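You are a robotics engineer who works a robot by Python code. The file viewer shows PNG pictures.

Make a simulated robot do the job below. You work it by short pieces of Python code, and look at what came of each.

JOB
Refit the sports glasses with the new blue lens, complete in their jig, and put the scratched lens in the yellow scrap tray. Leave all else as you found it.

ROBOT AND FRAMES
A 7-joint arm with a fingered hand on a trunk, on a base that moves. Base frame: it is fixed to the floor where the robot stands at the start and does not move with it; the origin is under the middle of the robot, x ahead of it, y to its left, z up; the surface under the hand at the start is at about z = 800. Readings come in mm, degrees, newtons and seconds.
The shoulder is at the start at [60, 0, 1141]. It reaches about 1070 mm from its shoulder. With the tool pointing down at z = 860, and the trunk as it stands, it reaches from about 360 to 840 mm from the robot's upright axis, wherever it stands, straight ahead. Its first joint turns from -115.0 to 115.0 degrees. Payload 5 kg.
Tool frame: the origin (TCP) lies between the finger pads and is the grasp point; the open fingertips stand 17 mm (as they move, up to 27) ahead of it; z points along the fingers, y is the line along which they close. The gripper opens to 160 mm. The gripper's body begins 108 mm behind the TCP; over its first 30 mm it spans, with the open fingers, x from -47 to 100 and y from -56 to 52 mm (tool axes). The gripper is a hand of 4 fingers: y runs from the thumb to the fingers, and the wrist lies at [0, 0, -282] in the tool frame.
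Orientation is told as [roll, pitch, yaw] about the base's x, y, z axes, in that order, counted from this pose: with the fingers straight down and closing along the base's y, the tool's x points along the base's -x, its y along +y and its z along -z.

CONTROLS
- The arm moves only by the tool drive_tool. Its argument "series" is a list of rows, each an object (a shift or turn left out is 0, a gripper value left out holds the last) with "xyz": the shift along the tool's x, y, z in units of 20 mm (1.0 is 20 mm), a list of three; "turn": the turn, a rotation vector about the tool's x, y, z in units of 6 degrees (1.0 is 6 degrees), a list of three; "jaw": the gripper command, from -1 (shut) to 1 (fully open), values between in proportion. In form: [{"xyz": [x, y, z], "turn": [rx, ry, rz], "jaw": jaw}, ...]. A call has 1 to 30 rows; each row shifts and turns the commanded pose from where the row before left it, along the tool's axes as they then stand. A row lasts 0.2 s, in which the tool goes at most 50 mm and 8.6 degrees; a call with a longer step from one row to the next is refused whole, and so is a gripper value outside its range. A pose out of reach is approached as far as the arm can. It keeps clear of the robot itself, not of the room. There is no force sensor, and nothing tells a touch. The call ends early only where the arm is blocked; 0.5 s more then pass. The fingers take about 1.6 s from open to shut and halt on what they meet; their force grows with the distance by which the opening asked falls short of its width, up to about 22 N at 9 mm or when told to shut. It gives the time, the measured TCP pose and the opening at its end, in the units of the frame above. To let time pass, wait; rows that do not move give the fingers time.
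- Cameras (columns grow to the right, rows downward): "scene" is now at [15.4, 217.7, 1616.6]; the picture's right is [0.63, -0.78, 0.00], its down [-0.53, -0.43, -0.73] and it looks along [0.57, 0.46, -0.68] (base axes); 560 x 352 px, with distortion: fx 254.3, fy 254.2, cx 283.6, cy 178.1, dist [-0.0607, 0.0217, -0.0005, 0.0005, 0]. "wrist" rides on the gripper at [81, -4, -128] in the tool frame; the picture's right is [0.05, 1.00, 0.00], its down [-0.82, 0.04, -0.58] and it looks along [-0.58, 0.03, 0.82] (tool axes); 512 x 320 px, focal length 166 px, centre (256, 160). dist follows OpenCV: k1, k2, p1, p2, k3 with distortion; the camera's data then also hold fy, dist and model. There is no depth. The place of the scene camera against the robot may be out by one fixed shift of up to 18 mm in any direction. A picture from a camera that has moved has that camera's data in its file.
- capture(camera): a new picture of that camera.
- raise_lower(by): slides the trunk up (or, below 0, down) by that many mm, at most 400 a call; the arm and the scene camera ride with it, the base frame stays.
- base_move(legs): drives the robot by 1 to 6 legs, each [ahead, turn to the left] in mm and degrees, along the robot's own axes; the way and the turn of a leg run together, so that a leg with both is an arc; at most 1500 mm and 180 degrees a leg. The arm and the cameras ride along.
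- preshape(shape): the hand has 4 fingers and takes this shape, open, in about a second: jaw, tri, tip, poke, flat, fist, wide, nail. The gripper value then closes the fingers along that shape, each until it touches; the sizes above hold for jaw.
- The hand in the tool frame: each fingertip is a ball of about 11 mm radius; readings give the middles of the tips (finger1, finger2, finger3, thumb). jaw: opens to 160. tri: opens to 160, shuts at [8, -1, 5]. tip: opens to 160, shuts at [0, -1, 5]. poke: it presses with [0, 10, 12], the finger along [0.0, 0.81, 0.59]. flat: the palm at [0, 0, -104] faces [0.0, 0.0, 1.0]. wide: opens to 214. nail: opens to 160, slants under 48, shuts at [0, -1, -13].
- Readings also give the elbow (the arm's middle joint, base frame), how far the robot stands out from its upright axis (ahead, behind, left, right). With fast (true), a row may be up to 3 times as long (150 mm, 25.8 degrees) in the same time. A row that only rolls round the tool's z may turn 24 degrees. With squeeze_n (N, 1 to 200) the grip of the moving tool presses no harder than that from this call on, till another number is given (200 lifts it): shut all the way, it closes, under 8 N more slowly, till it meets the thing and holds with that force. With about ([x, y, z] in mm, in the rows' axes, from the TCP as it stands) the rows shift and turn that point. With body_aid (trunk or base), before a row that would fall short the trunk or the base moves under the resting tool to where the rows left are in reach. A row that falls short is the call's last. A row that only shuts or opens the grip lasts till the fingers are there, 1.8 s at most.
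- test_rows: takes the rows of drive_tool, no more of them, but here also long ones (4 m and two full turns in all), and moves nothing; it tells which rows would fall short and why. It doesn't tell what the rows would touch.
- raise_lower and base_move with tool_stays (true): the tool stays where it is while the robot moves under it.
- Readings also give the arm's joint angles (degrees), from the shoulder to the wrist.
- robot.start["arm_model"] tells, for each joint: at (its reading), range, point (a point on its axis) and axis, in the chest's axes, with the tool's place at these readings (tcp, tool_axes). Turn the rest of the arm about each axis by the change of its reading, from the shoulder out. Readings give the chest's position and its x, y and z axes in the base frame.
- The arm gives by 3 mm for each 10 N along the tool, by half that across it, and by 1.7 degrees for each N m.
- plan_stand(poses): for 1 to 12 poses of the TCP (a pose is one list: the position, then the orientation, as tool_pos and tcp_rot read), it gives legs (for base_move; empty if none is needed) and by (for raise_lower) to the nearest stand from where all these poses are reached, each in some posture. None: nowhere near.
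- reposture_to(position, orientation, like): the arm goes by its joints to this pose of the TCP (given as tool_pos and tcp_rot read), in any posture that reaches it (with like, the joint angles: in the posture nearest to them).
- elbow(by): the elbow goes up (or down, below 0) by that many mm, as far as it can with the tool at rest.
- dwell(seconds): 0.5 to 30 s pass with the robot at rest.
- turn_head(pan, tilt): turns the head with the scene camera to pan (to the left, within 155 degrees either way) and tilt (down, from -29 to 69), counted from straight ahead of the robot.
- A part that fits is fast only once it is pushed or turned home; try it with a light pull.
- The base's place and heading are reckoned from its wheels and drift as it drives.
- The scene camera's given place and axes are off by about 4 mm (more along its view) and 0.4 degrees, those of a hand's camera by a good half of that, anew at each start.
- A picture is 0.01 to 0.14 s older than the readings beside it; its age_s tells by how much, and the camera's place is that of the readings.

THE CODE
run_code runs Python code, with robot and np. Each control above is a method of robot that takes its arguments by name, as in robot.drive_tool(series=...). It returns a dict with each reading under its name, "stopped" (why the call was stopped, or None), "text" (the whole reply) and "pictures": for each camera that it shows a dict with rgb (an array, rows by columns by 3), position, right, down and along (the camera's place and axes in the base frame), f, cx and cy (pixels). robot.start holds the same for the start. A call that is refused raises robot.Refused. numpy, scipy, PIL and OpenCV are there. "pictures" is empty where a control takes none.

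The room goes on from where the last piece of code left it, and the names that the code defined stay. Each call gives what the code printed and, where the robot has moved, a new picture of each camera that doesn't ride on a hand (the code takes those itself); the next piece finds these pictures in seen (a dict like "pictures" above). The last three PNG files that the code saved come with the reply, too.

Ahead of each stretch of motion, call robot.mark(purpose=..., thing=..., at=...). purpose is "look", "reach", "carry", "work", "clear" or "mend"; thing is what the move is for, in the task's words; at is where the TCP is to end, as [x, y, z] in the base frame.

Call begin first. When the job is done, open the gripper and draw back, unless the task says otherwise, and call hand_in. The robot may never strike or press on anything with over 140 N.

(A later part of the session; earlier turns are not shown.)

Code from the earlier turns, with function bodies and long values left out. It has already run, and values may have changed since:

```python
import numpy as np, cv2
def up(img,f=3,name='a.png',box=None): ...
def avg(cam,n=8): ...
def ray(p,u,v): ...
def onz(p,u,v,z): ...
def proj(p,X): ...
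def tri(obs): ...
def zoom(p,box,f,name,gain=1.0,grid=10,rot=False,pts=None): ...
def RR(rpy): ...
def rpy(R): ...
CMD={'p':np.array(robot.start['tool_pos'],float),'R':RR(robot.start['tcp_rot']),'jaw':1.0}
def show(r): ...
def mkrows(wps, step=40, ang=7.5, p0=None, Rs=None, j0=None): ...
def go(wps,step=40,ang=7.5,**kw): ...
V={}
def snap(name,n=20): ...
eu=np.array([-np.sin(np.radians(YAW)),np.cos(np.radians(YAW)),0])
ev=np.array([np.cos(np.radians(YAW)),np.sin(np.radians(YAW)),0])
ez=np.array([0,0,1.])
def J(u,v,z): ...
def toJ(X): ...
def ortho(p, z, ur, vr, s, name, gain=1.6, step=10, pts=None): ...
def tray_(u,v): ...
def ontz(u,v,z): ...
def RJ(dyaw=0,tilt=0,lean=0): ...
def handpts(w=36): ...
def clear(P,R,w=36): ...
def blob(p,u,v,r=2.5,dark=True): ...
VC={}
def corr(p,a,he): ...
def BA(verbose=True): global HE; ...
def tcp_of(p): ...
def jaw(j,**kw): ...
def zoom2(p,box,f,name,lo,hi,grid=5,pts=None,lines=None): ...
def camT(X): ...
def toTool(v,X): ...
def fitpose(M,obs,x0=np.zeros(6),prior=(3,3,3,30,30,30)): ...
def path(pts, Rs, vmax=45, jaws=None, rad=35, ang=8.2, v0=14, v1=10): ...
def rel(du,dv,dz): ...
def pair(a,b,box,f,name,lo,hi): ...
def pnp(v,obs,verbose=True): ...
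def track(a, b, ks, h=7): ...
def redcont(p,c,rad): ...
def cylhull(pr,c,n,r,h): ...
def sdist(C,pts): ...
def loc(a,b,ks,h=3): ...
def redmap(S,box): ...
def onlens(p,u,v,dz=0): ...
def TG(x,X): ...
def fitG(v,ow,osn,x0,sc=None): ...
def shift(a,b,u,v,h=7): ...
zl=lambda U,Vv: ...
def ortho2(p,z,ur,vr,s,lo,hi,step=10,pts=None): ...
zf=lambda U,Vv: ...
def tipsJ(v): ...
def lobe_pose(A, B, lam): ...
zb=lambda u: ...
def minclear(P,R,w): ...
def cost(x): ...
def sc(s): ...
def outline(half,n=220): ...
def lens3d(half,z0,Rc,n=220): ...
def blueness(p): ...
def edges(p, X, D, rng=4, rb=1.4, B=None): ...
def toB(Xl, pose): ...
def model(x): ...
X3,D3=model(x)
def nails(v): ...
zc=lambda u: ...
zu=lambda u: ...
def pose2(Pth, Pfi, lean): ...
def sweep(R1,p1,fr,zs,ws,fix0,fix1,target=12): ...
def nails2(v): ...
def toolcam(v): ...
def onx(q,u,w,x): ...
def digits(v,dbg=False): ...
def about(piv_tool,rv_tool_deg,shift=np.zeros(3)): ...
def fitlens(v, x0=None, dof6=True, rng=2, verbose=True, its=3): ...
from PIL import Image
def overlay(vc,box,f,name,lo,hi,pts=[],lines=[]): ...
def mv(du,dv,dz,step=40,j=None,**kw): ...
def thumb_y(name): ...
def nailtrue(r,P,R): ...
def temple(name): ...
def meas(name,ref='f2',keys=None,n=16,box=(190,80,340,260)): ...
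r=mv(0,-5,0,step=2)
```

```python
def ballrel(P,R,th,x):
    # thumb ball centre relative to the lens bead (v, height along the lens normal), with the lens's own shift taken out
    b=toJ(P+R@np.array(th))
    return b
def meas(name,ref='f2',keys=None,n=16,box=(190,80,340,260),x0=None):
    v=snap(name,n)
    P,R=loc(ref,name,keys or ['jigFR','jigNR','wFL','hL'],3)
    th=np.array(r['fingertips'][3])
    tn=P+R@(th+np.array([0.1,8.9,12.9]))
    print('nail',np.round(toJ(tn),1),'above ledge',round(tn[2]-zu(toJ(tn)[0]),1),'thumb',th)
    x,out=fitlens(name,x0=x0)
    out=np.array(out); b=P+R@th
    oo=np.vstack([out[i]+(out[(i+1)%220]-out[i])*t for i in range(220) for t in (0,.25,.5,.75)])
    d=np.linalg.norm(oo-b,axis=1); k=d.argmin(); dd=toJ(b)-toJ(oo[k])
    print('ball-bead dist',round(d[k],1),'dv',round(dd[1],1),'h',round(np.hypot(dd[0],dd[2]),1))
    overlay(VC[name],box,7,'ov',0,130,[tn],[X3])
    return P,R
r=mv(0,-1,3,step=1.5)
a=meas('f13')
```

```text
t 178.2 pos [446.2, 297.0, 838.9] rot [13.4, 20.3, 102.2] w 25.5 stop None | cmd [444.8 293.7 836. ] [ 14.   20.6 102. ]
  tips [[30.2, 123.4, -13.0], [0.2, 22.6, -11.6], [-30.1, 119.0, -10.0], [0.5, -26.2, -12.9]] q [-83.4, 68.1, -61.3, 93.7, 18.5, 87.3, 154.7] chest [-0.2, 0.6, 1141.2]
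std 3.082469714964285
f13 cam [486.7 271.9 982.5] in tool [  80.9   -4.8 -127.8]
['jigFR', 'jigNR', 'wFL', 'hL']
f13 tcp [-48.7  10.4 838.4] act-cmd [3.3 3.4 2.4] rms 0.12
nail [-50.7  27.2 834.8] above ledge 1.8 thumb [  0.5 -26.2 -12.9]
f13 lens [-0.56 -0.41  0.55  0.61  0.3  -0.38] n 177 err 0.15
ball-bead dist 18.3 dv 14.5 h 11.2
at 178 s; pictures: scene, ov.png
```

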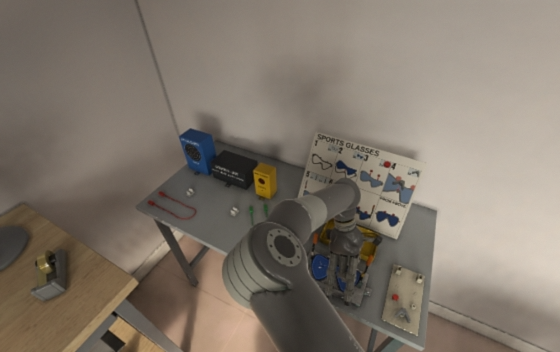

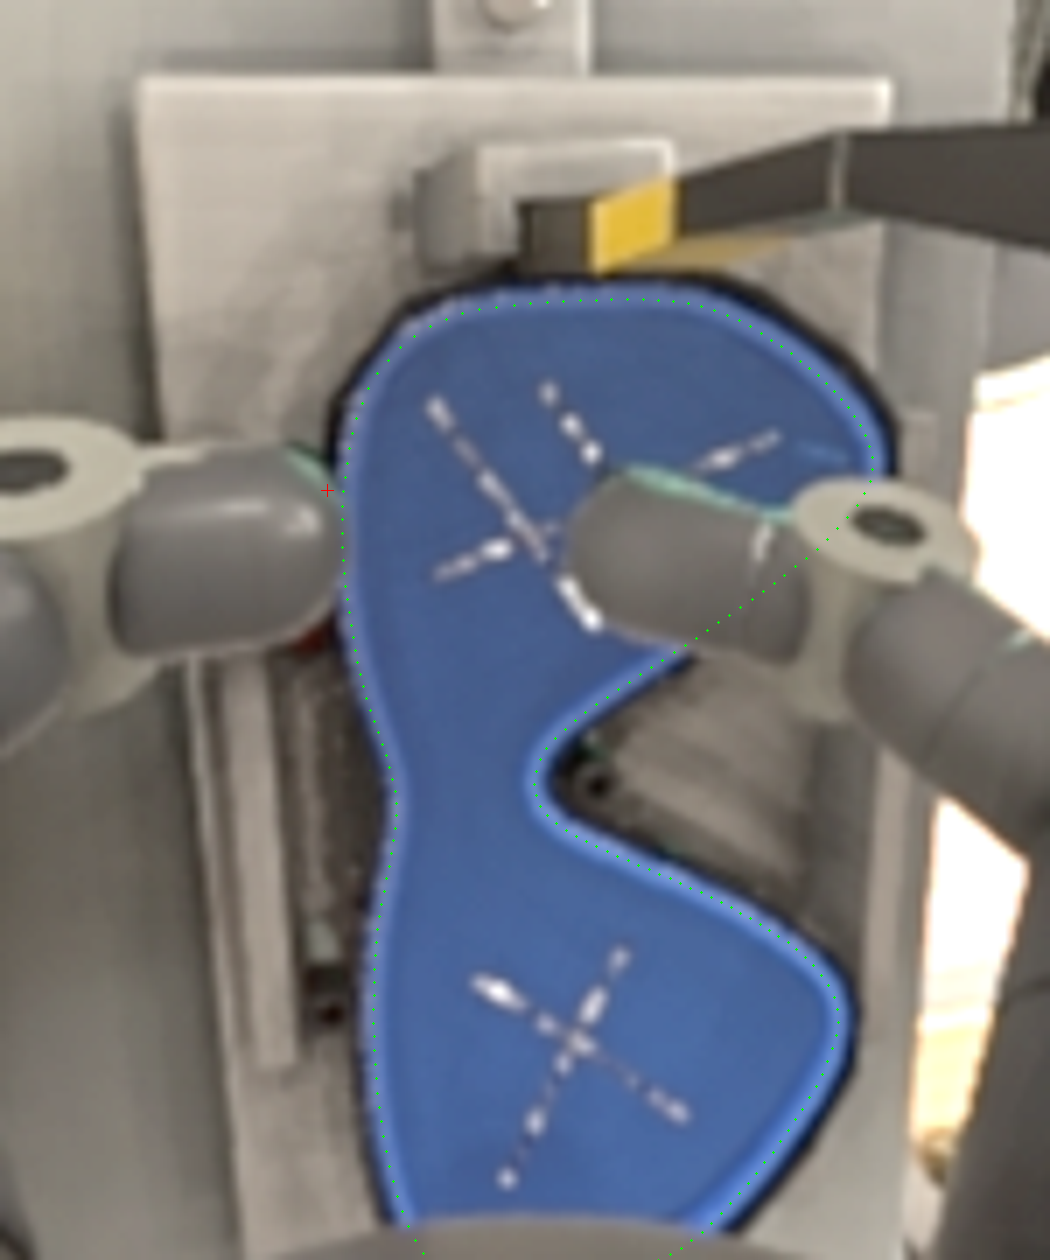

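```python
r=mv(0,-3.5,-1.5,step=1.5)
a=meas('f14')
```

```text
t 179.0 pos [444.6, 297.6, 837.0] rot [13.3, 20.3, 102.1] w 25.2 stop None | cmd [441.3 293.  834.5] [ 14.   20.6 102. ]
  tips [[30.2, 123.4, -13.0], [0.2, 22.6, -11.6], [-30.1, 119.0, -10.0], [0.3, -25.8, -14.1]] q [-83.8, 68.1, -61.3, 94.2, 18.8, 87.0, 154.9] chest [-0.1, 0.5, 1141.3]
std 2.5432404483977638
f14 cam [484.7 272.4 982.4] in tool [  81.4   -4.3 -129.4]
['jigFR', 'jigNR', 'wFL', 'hL']
f14 tcp [-48.8   8.5 838. ] act-cmd [3.2 5.  3.5] rms 0.15
nail [-50.1  25.2 835.6] above ledge 2.8 thumb [  0.3 -25.8 -14.1]
f14 lens [-0.78 -0.35  1.06  0.61  0.21 -0.12] n 168 err 0.15
ball-bead dist 16.8 dv 12.2 h 11.6
at 179 s; pictures: scene, ov.png
```

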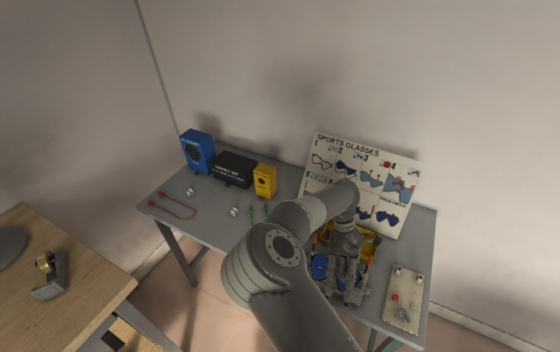

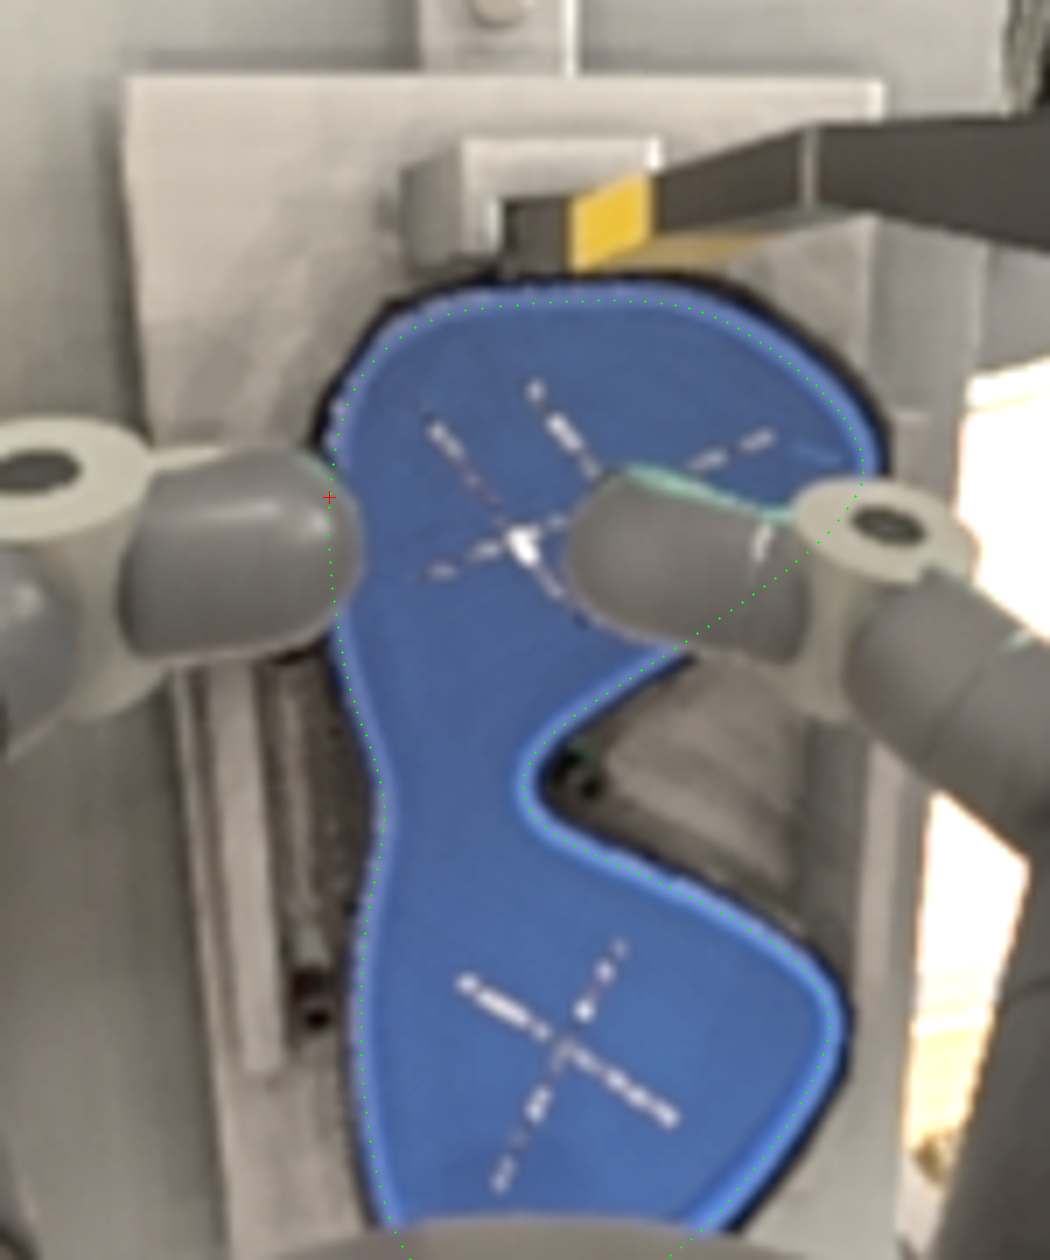

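```python
names=['w0','n1','n5','a5','b5','c3','e5','e14','e20','e25','e31','f9']
tiles=[]
from PIL import ImageDraw
for n in names:
    if n not in V: continue
    im=V[n]['rgb'][115:195,150:360]
    hi=np.percentile(im,97)
    I=Image.fromarray((np.clip(im/hi,0,1)**0.7*255).astype('uint8')).resize((210*4,80*4),Image.BICUBIC)
    ImageDraw.Draw(I).text((4,4),n,fill=(255,255,0))
    tiles.append(np.array(I))
if len(tiles)%2: tiles.append(tiles[-1]*0)
G=np.vstack([np.hstack(tiles[i:i+2]) for i in range(0,len(tiles),2)])
Image.fromarray(G).save('/tmp/nails.png')
```

```text
at 179 s; pictures: nails.png
```

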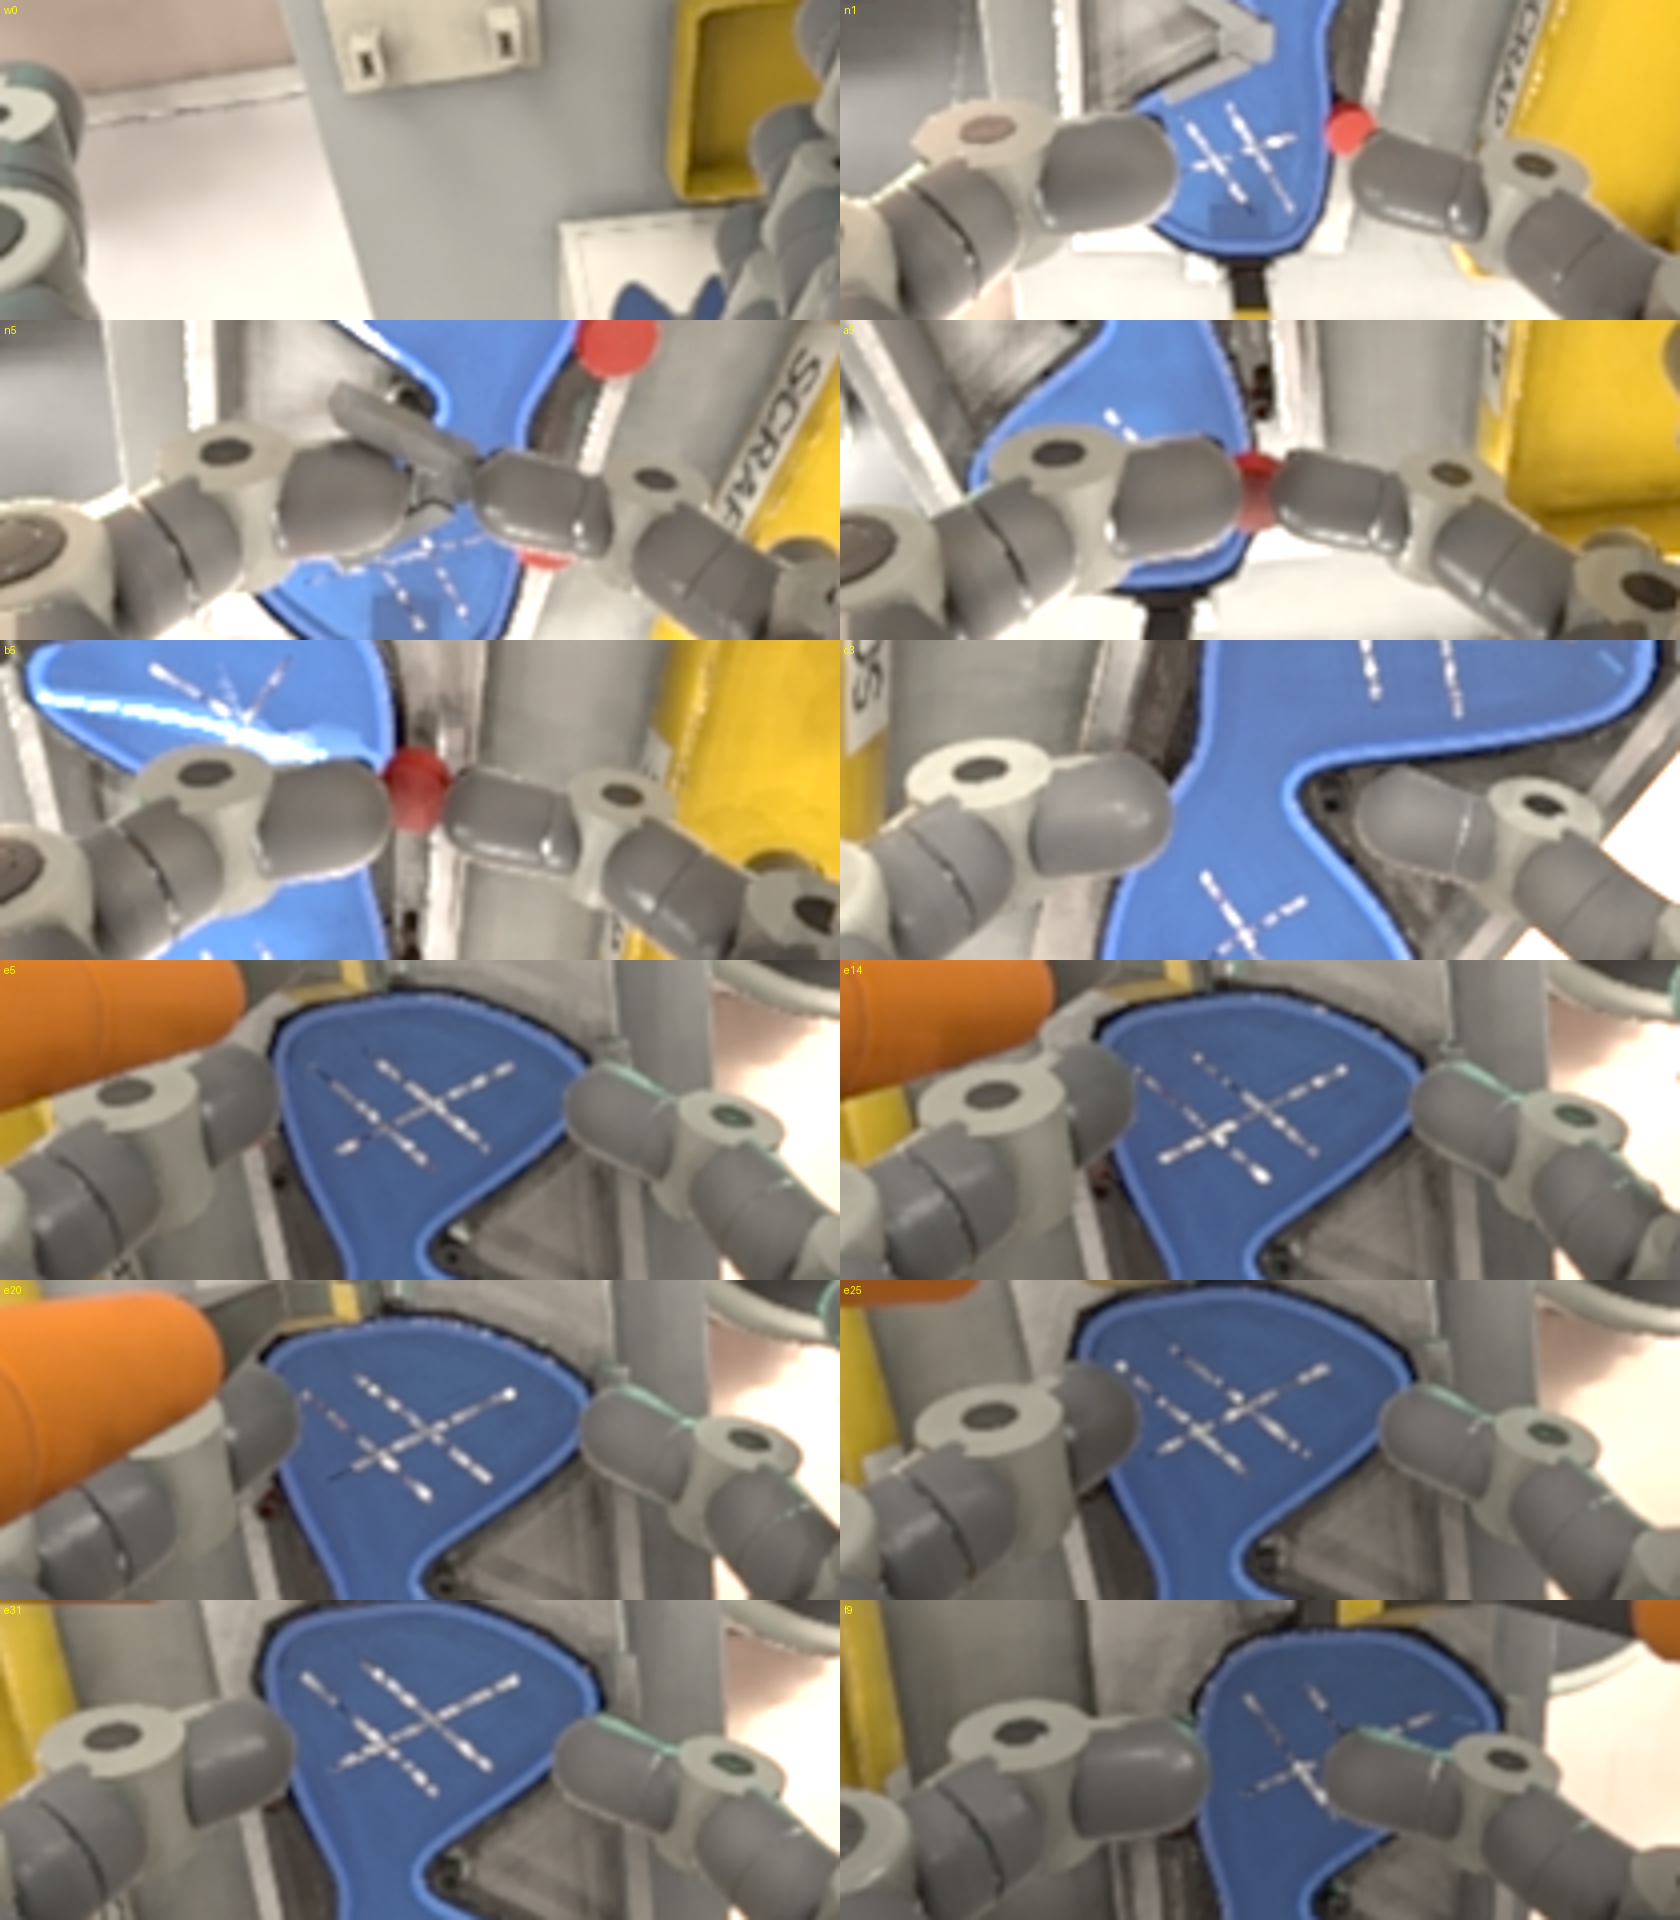

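```python
r=mv(0,-3,0,step=1.5)
a=meas('f15')
```

```text
t 179.9 pos [442.0, 296.0, 839.9] rot [13.0, 20.2, 102.2] w 25.2 stop None | cmd [438.4 292.3 834.5] [ 14.   20.6 102. ]
  tips [[30.2, 123.4, -13.0], [0.2, 22.6, -11.6], [-30.1, 119.0, -10.0], [-0.7, -25.7, -13.1]] q [-84.2, 67.9, -61.4, 94.7, 19.0, 86.7, 155.0] chest [0.0, 0.6, 1141.3]
std 2.307818957594115
f15 cam [481.4 271.4 982. ] in tool [  79.4   -5.  -126.5]
['jigFR', 'jigNR', 'wFL', 'hL']
f15 tcp [-48.9   6.2 838.3] act-cmd [3.1 5.7 3.8] rms 0.33
nail [-49.6  22.6 834.7] above ledge 2.2 thumb [ -0.7 -25.7 -13.1]
f15 lens [-1.11 -0.64  1.28  0.46  0.33 -0.28] n 164 err 0.14
ball-bead dist 14.8 dv 9.9 h 11.0
at 180 s; pictures: scene, ov.png
```

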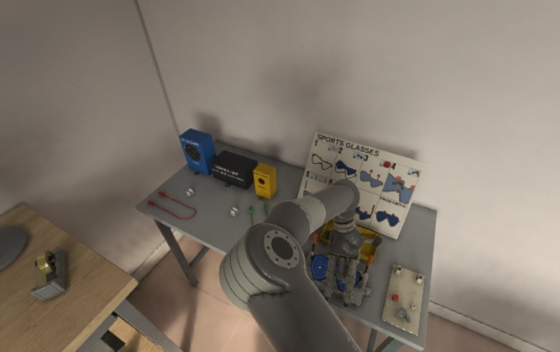

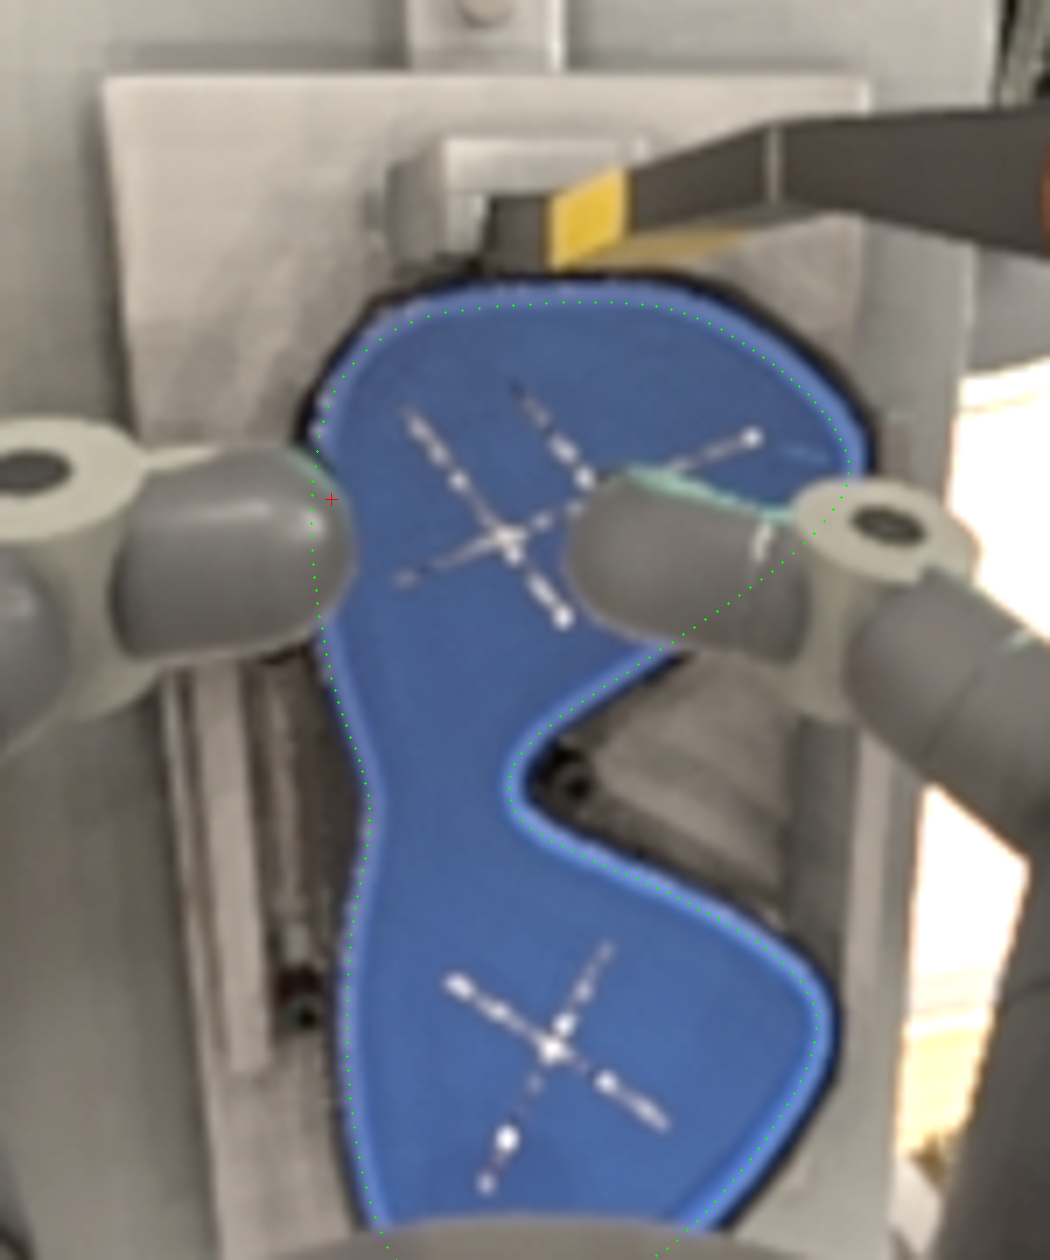

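```python
import io, contextlib
LOG=[]
def m2(name,ref='f2',n=14,x0=None,pic=False):
    with contextlib.redirect_stdout(io.StringIO()):
        v=snap(name,n)
        P,R=loc(ref,name,['jigFR','jigNR','wFL','hL'],3)
        x,out=fitlens(name,x0=x0)
    th=np.array(r['fingertips'][3]); out=np.array(out); b=P+R@th
    oo=np.vstack([out[i]+(out[(i+1)%220]-out[i])*t for i in range(220) for t in (0,.25,.5,.75)])
    d=np.linalg.norm(oo-b,axis=1); k=d.argmin(); dd=toJ(b)-toJ(oo[k])
    lag=toJ(P)-toJ(CMD['p'])
    print(name,'tcp',np.round(toJ(P),1),'lag',np.round(lag,1),'thumb',th,'dv %.1f h %.1f'%(dd[1],np.hypot(dd[0],dd[2])),'lens',np.round(x,1))
    LOG.append((name,toJ(P),lag,th,dd[1],np.hypot(dd[0],dd[2]),x))
    if pic: overlay(VC[name],(190,80,340,260),7,'ov',0,130,[],[X3])
    return P,R
def q(fn,*a,**k):
    with contextlib.redirect_stdout(io.StringIO()):
        return fn(*a,**k)
robot.mark(purpose="work", thing="frame in the jig", at=[float(x) for x in CMD['p']-7*ez+2*ev])
r=mv(-1,3,-7,step=3)
a=m2('f16',pic=True)
```

```text
t 181.0 pos [446.7, 295.9, 835.9] rot [12.8, 20.3, 102.2] w 25.0 stop None | cmd [441.5 292.  827.5] [ 14.   20.6 102. ]
  tips [[30.2, 123.4, -13.0], [0.2, 22.6, -11.6], [-30.1, 119.0, -10.0], [0.2, -20.9, -15.5]] q [-83.7, 68.4, -61.3, 94.2, 19.4, 86.3, 155.0] chest [-0.2, 0.5, 1141.4]
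f16 tcp [-49.6  10.4 835. ] lag [3.4 6.9 7.5] thumb [  0.2 -20.9 -15.5] dv 9.6 h 11.0 lens [-0.6 -0.4  1.4  1.   0.2 -0.2]
at 181 s; pictures: scene, ov.png
```

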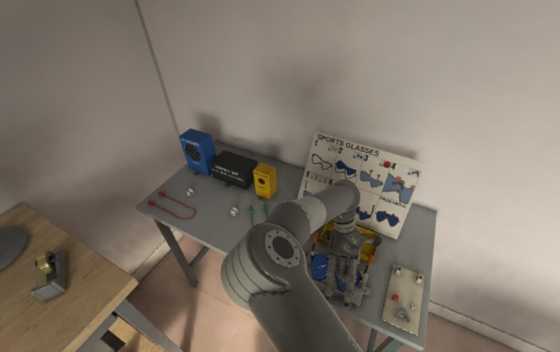

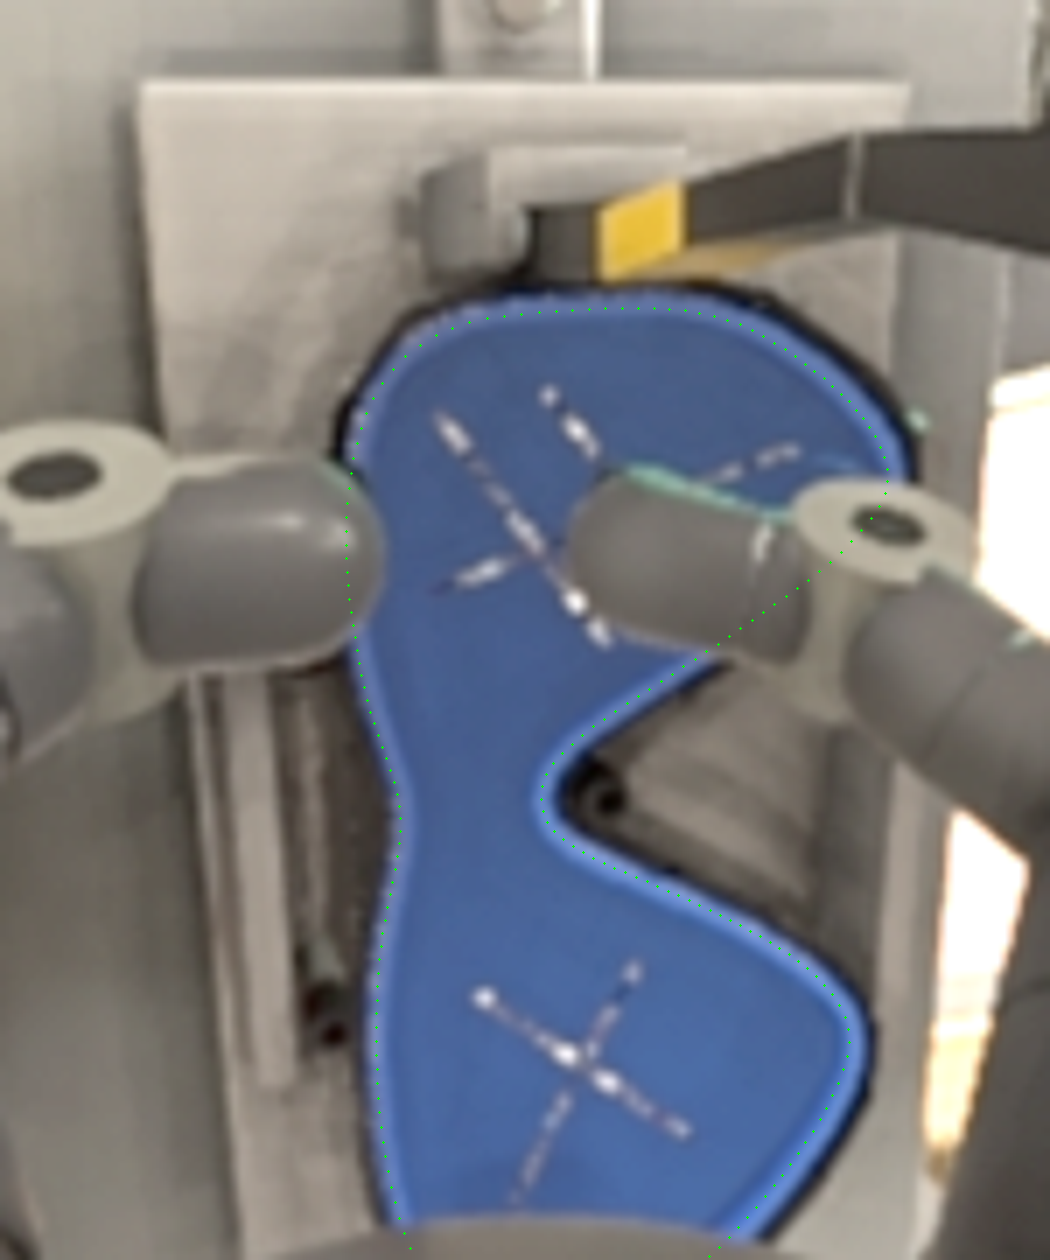

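```python
print(toJ(CMD['p']))
robot.mark(purpose="mend", thing="scratched lens", at=[float(x) for x in J(-52,14.4,839)])
r=go([(J(-52.5,6,840.5),CMD['R'],CMD['jaw'],7),(J(-52,14.4,840.5),CMD['R'],CMD['jaw'],5),(J(-52,14.4,838.5),CMD['R'],CMD['jaw'],5)],step=6)
a=m2('f17',pic=True)
```

```text
[-53.    3.5 827.5]
t 182.5 pos [452.7, 296.1, 838.3] rot [13.9, 20.4, 102.2] w 24.7 stop None | cmd [452.  295.2 838.5] [ 14.   20.6 102. ]
  tips [[30.2, 123.4, -13.0], [0.2, 22.6, -11.6], [-30.1, 119.0, -10.0], [0.1, -25.0, -13.4]] q [-82.2, 68.5, -61.0, 92.3, 17.8, 88.3, 154.5] chest [0.0, 0.5, 1141.2]
f17 tcp [-51.2  16.2 838.8] lag [0.8 1.8 0.3] thumb [  0.1 -25.  -13.4] dv 19.0 h 10.6 lens [-0.8 -0.2  0.8  0.3 -0.1 -0.3]
at 182 s; pictures: scene, ov.png
```

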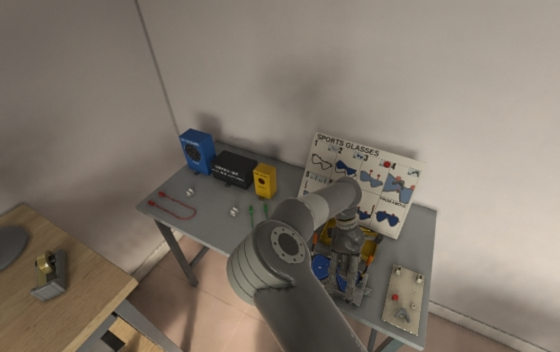

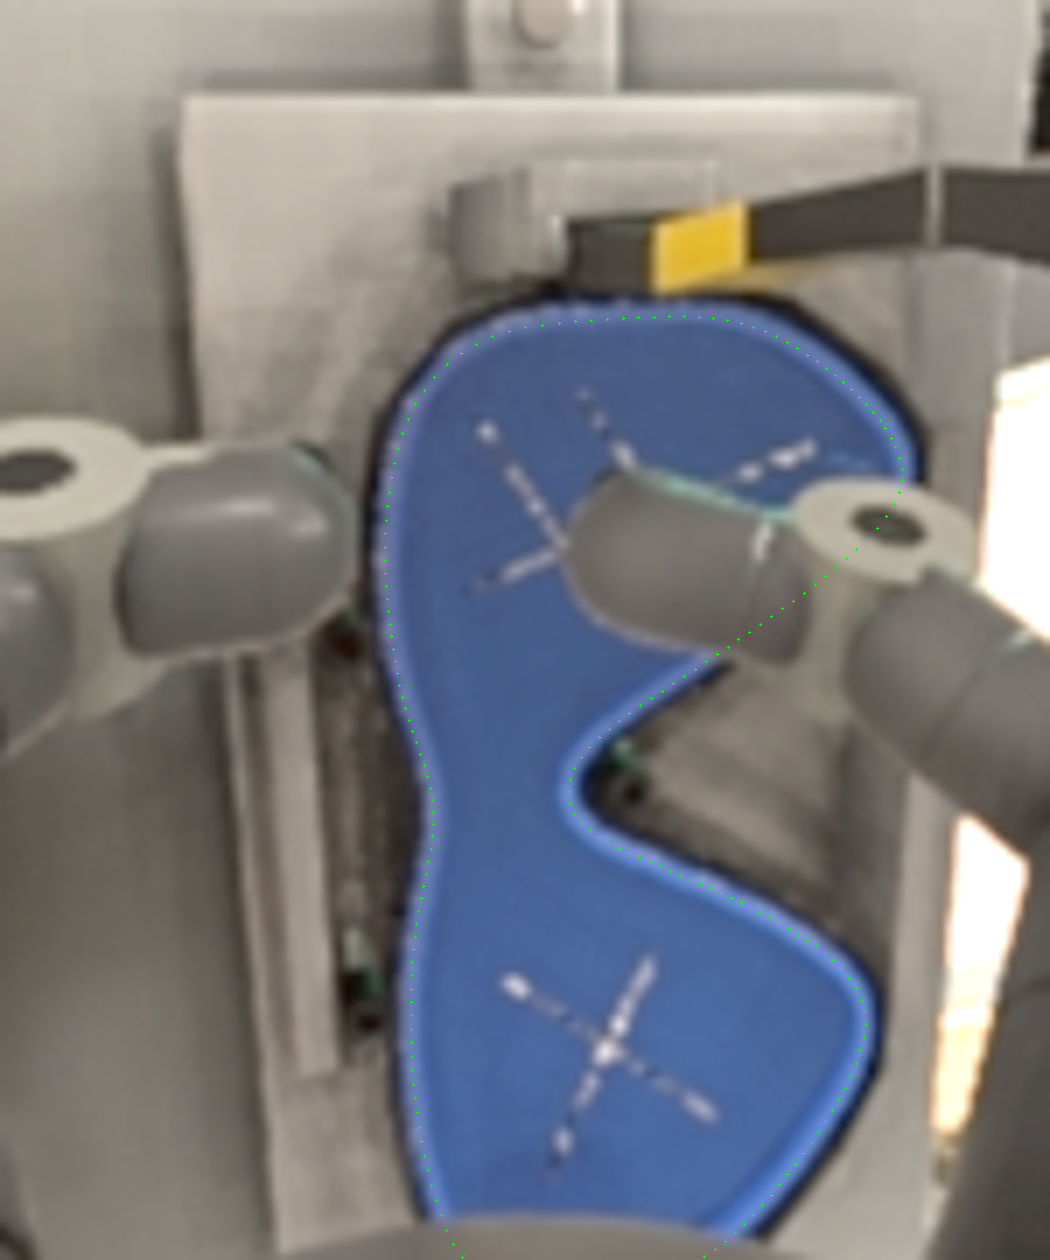

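```python
v=q(snap,'f17',60)
P,R=q(loc,'f2','f17',['jigFR','jigNR','wFL','hL'],3)
vc=VC['f17']
th=np.array([0.1,-25.0,-13.4])
circ=[]
c=P+R@th; cp=np.array(vc['position']); d=(c-cp)/np.linalg.norm(c-cp); e1=np.cross(d,ez); e1/=np.linalg.norm(e1); e2=np.cross(d,e1)
circ=[c+12.3*(np.cos(t)*e1+np.sin(t)*e2) for t in np.linspace(0,2*np.pi,40)]
cand=[P+R@(th+np.array([x,y,12.9])) for x in (-5,0,5) for y in (8.9,11.2)]
overlay(vc,(205,130,265,185),20,'ov',15,110,cand,[circ,X3])
overlay(vc,(205,130,265,185),20,'ov2',15,110,[],[])
```

```text
at 182 s; pictures: ov.png, ov2.png
```

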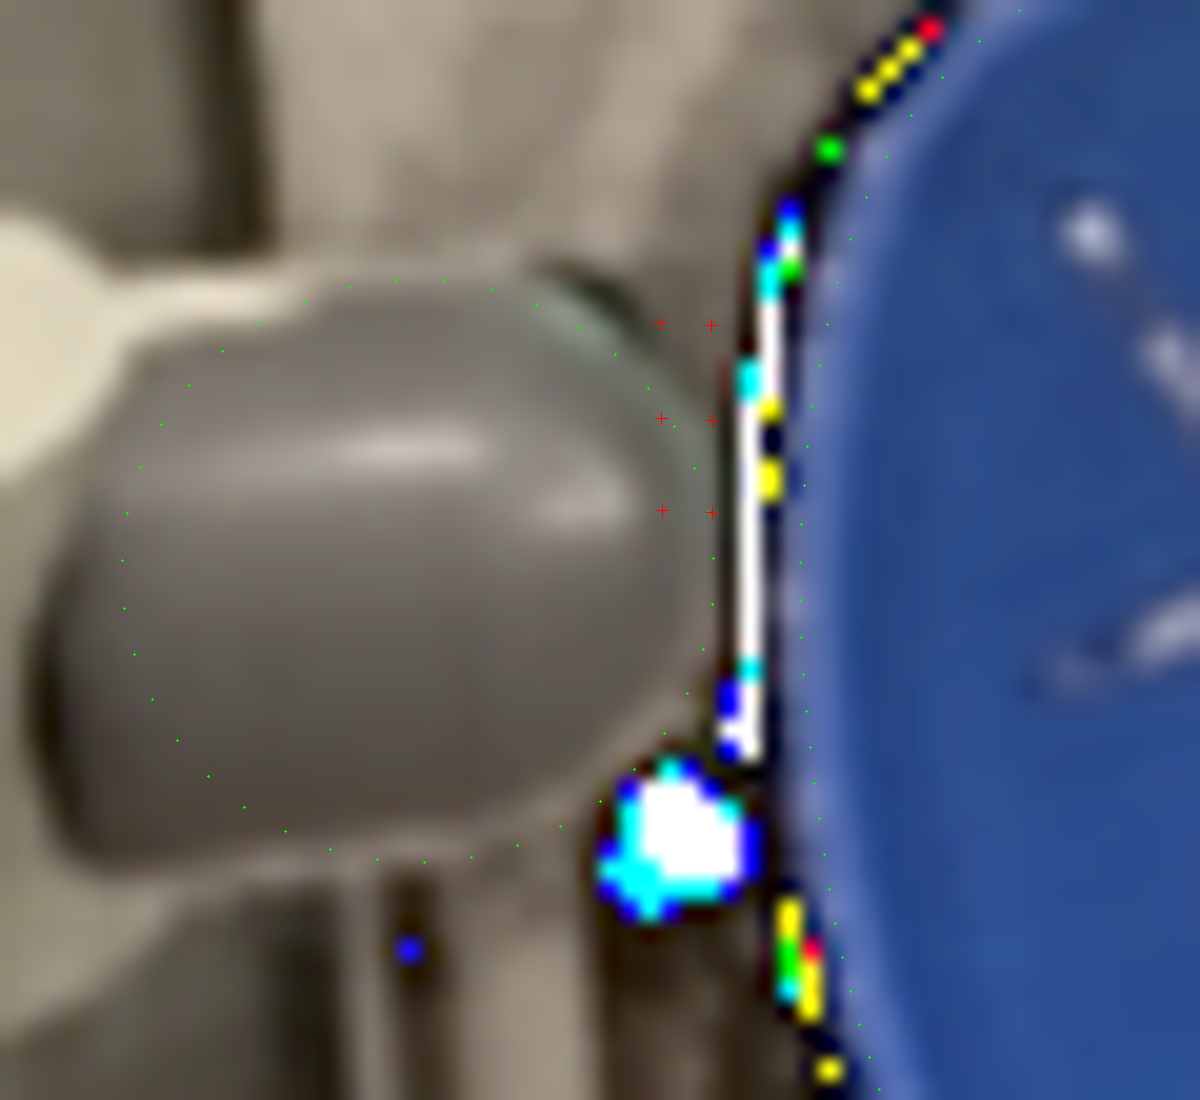

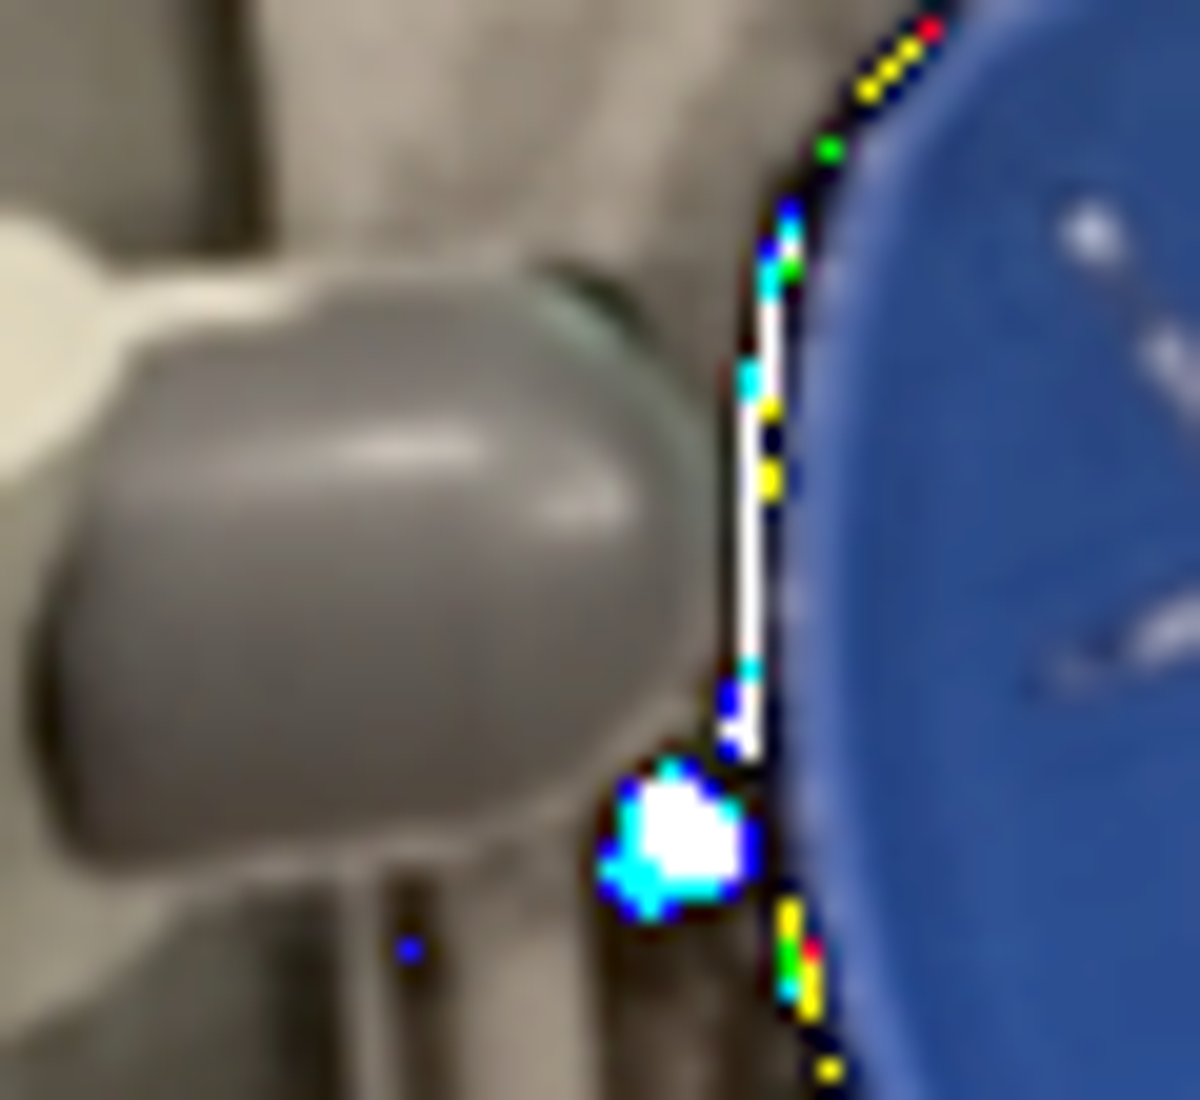

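```python
def crop(n,box,f,lo,hi):
    x0,y0,x1,y1=box
    im=np.clip((V[n]['rgb'][y0:y1,x0:x1].astype(float)-lo)/(hi-lo),0,1)**0.8*255
    I=Image.fromarray(im.astype('uint8')).resize(((x1-x0)*f,(y1-y0)*f),Image.BICUBIC)
    ImageDraw.Draw(I).text((4,4),n,fill=(255,255,0))
    return np.array(I)
ns=['f17','f3','f7','f11','f13','f14','f15','f16','f9']
T=[crop(n,(222,134,254,166),16,0,120) for n in ns]
Image.fromarray(np.vstack([np.hstack(T[i:i+3]) for i in (0,3,6)])).save('/tmp/cmp.png')
```

```text
at 182 s; pictures: cmp.png
```

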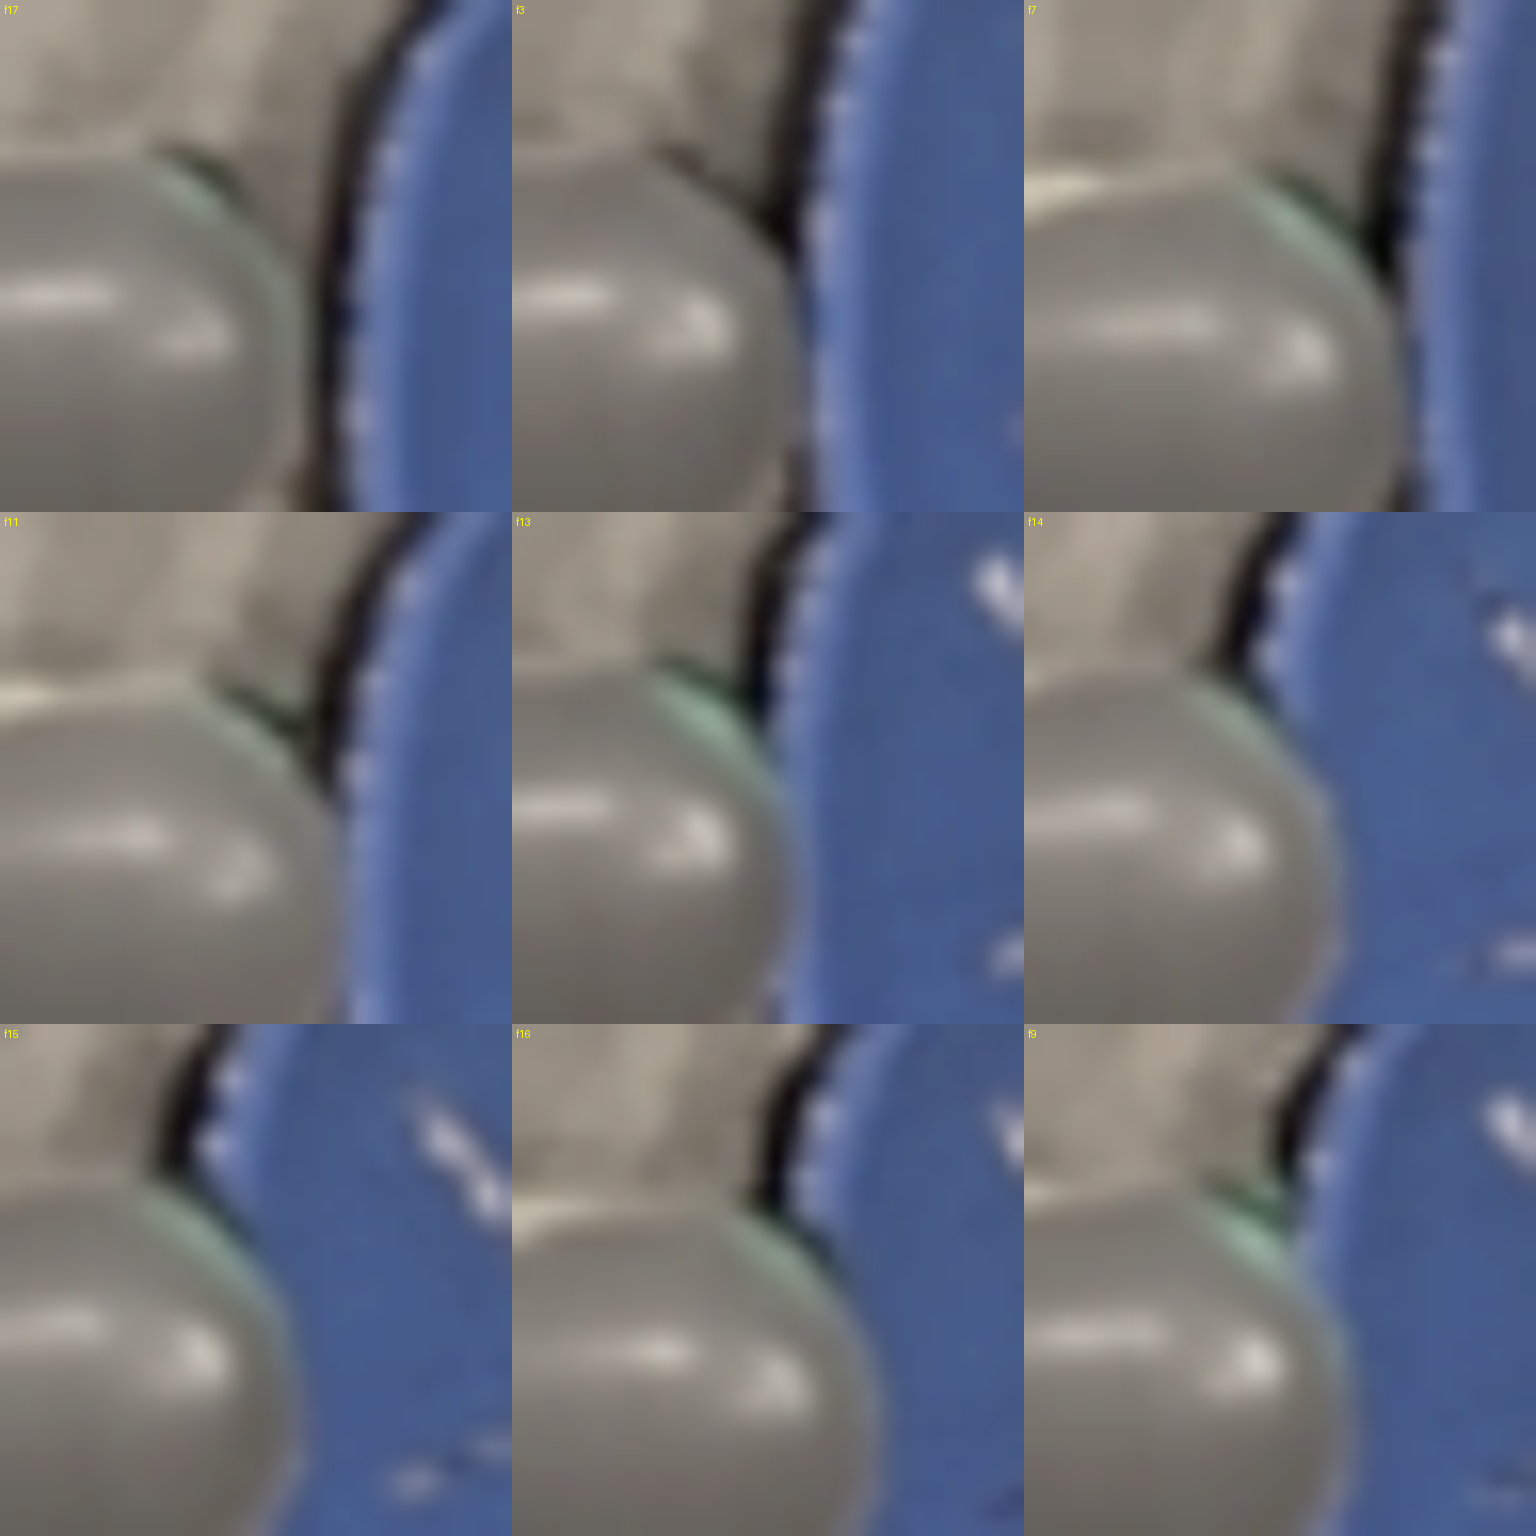

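```python
from scipy.ndimage import map_coordinates
import cv2
def projN(vc,X):
    X=np.atleast_2d(X)-np.array(vc['position'])
    z=X@np.array(vc['along'])
    return np.stack([vc['cx']+vc['f']*(X@np.array(vc['right']))/z, vc['cy']+vc['f']*(X@np.array(vc['down']))/z],1),z
Tn=np.roll(X3,-1,0)-np.roll(X3,1,0); Tn/=np.linalg.norm(Tn,axis=1)[:,None]
JX=np.array([toJ(x) for x in X3])
Nn=np.array([ (0.52-j[0])*eu+(959.73-j[2])*ez for j in JX]); Nn/=np.linalg.norm(Nn,axis=1)[:,None]
On=np.cross(Tn,Nn); 
if On[14]@ev<0: On=-On
res=[]
views=[k for k in VC if k not in ('f6','f7','w0','w2')]
ss=np.arange(-7,12.01,0.25)
for n in views:
    vc=VC[n]; im=vc['rgb'].astype(float); cp=np.array(vc['position'])
    B=im[...,2]-0.5*(im[...,0]+im[...,1]); L=im[...,0]*0.5+im[...,1]*0.5
    for k in range(0,220,2):
        d=cp-X3[k]; dist=np.linalg.norm(d)
        if dist>230: continue
        dd=d-(d@Tn[k])*Tn[k]; dd/=np.linalg.norm(dd)
        al=np.degrees(np.arctan2(dd@On[k],dd@Nn[k]))
        e=On[k]*np.cos(np.radians(al))-Nn[k]*np.sin(np.radians(al))
        pts=X3[k]+ss[:,None]*e
        px,z=projN(vc,pts)
        if z.min()<30 or px[:,0].min()<2 or px[:,0].max()>509 or px[:,1].min()<2 or px[:,1].max()>250: continue
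        b=map_coordinates(B,[px[:,1],px[:,0]],order=1); l=map_coordinates(L,[px[:,1],px[:,0]],order=1)
        bi=np.median(b[:12])
        if bi<20 or b[:16].min()<0.7*bi or np.abs(b[-16:]).max()>0.35*bi: continue
        bg=np.median(l[-14:])
        if l[-18:].std()>0.08*bg: continue
        bm=b[16:40].max(); i=np.where(b>0.5*bm)[0].max()
        if i>44: continue
        sb=ss[i]+0.25*(b[i]-0.5*bm)/(b[i]-b[i+1])
        j=i+np.argmin(l[i:i+24]); lm=l[j]
        if lm>0.5*bg or bg<1.1*np.median(l[:12]): continue
        h=0.5*(bg+max(lm,0.15*bg)); jj=j+np.argmax(l[j:]>h)
        so=ss[jj-1]+0.25*(h-l[jj-1])/(l[jj]-l[jj-1])
        res.append((al,so-sb,k,dist,sb,lm/bg))
res=np.array(res); print(len(res))
for a0 in range(-60,70,10):
    m=(res[:,0]>=a0)&(res[:,0]<a0+10)
    if m.sum()>3: print(a0+5,m.sum(),'width %.2f iqr %.2f'%(np.median(res[m,1]),np.subtract(*np.percentile(res[m,1],[75,25]))),'blue edge %.2f'%np.median(res[m,4]),'dark %.2f'%np.median(res[m,5]))
import matplotlib
```

```text
1688
-45 12 width 2.37 iqr 3.03 blue edge 0.85 dark 0.37
-35 137 width 2.61 iqr 1.56 blue edge 1.45 dark 0.21
-25 410 width 3.24 iqr 1.69 blue edge 1.15 dark 0.24
-15 290 width 2.88 iqr 0.46 blue edge 1.35 dark 0.21
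-5 226 width 2.90 iqr 0.74 blue edge 1.37 dark 0.23
5 214 width 3.07 iqr 0.67 blue edge 1.25 dark 0.29
15 109 width 3.27 iqr 0.93 blue edge 1.43 dark 0.28
25 72 width 2.67 iqr 0.48 blue edge 1.69 dark 0.27
35 197 width 2.72 iqr 0.69 blue edge 1.82 dark 0.22
45 21 width 3.50 iqr 1.26 blue edge 1.60 dark 0.41
Traceback (most recent call last):
  File "code165", line 44, in <module>
    import matplotlib
ModuleNotFoundError: No module named 'matplotlib'
at 182 s; pictures: none, as the robot has not moved
```

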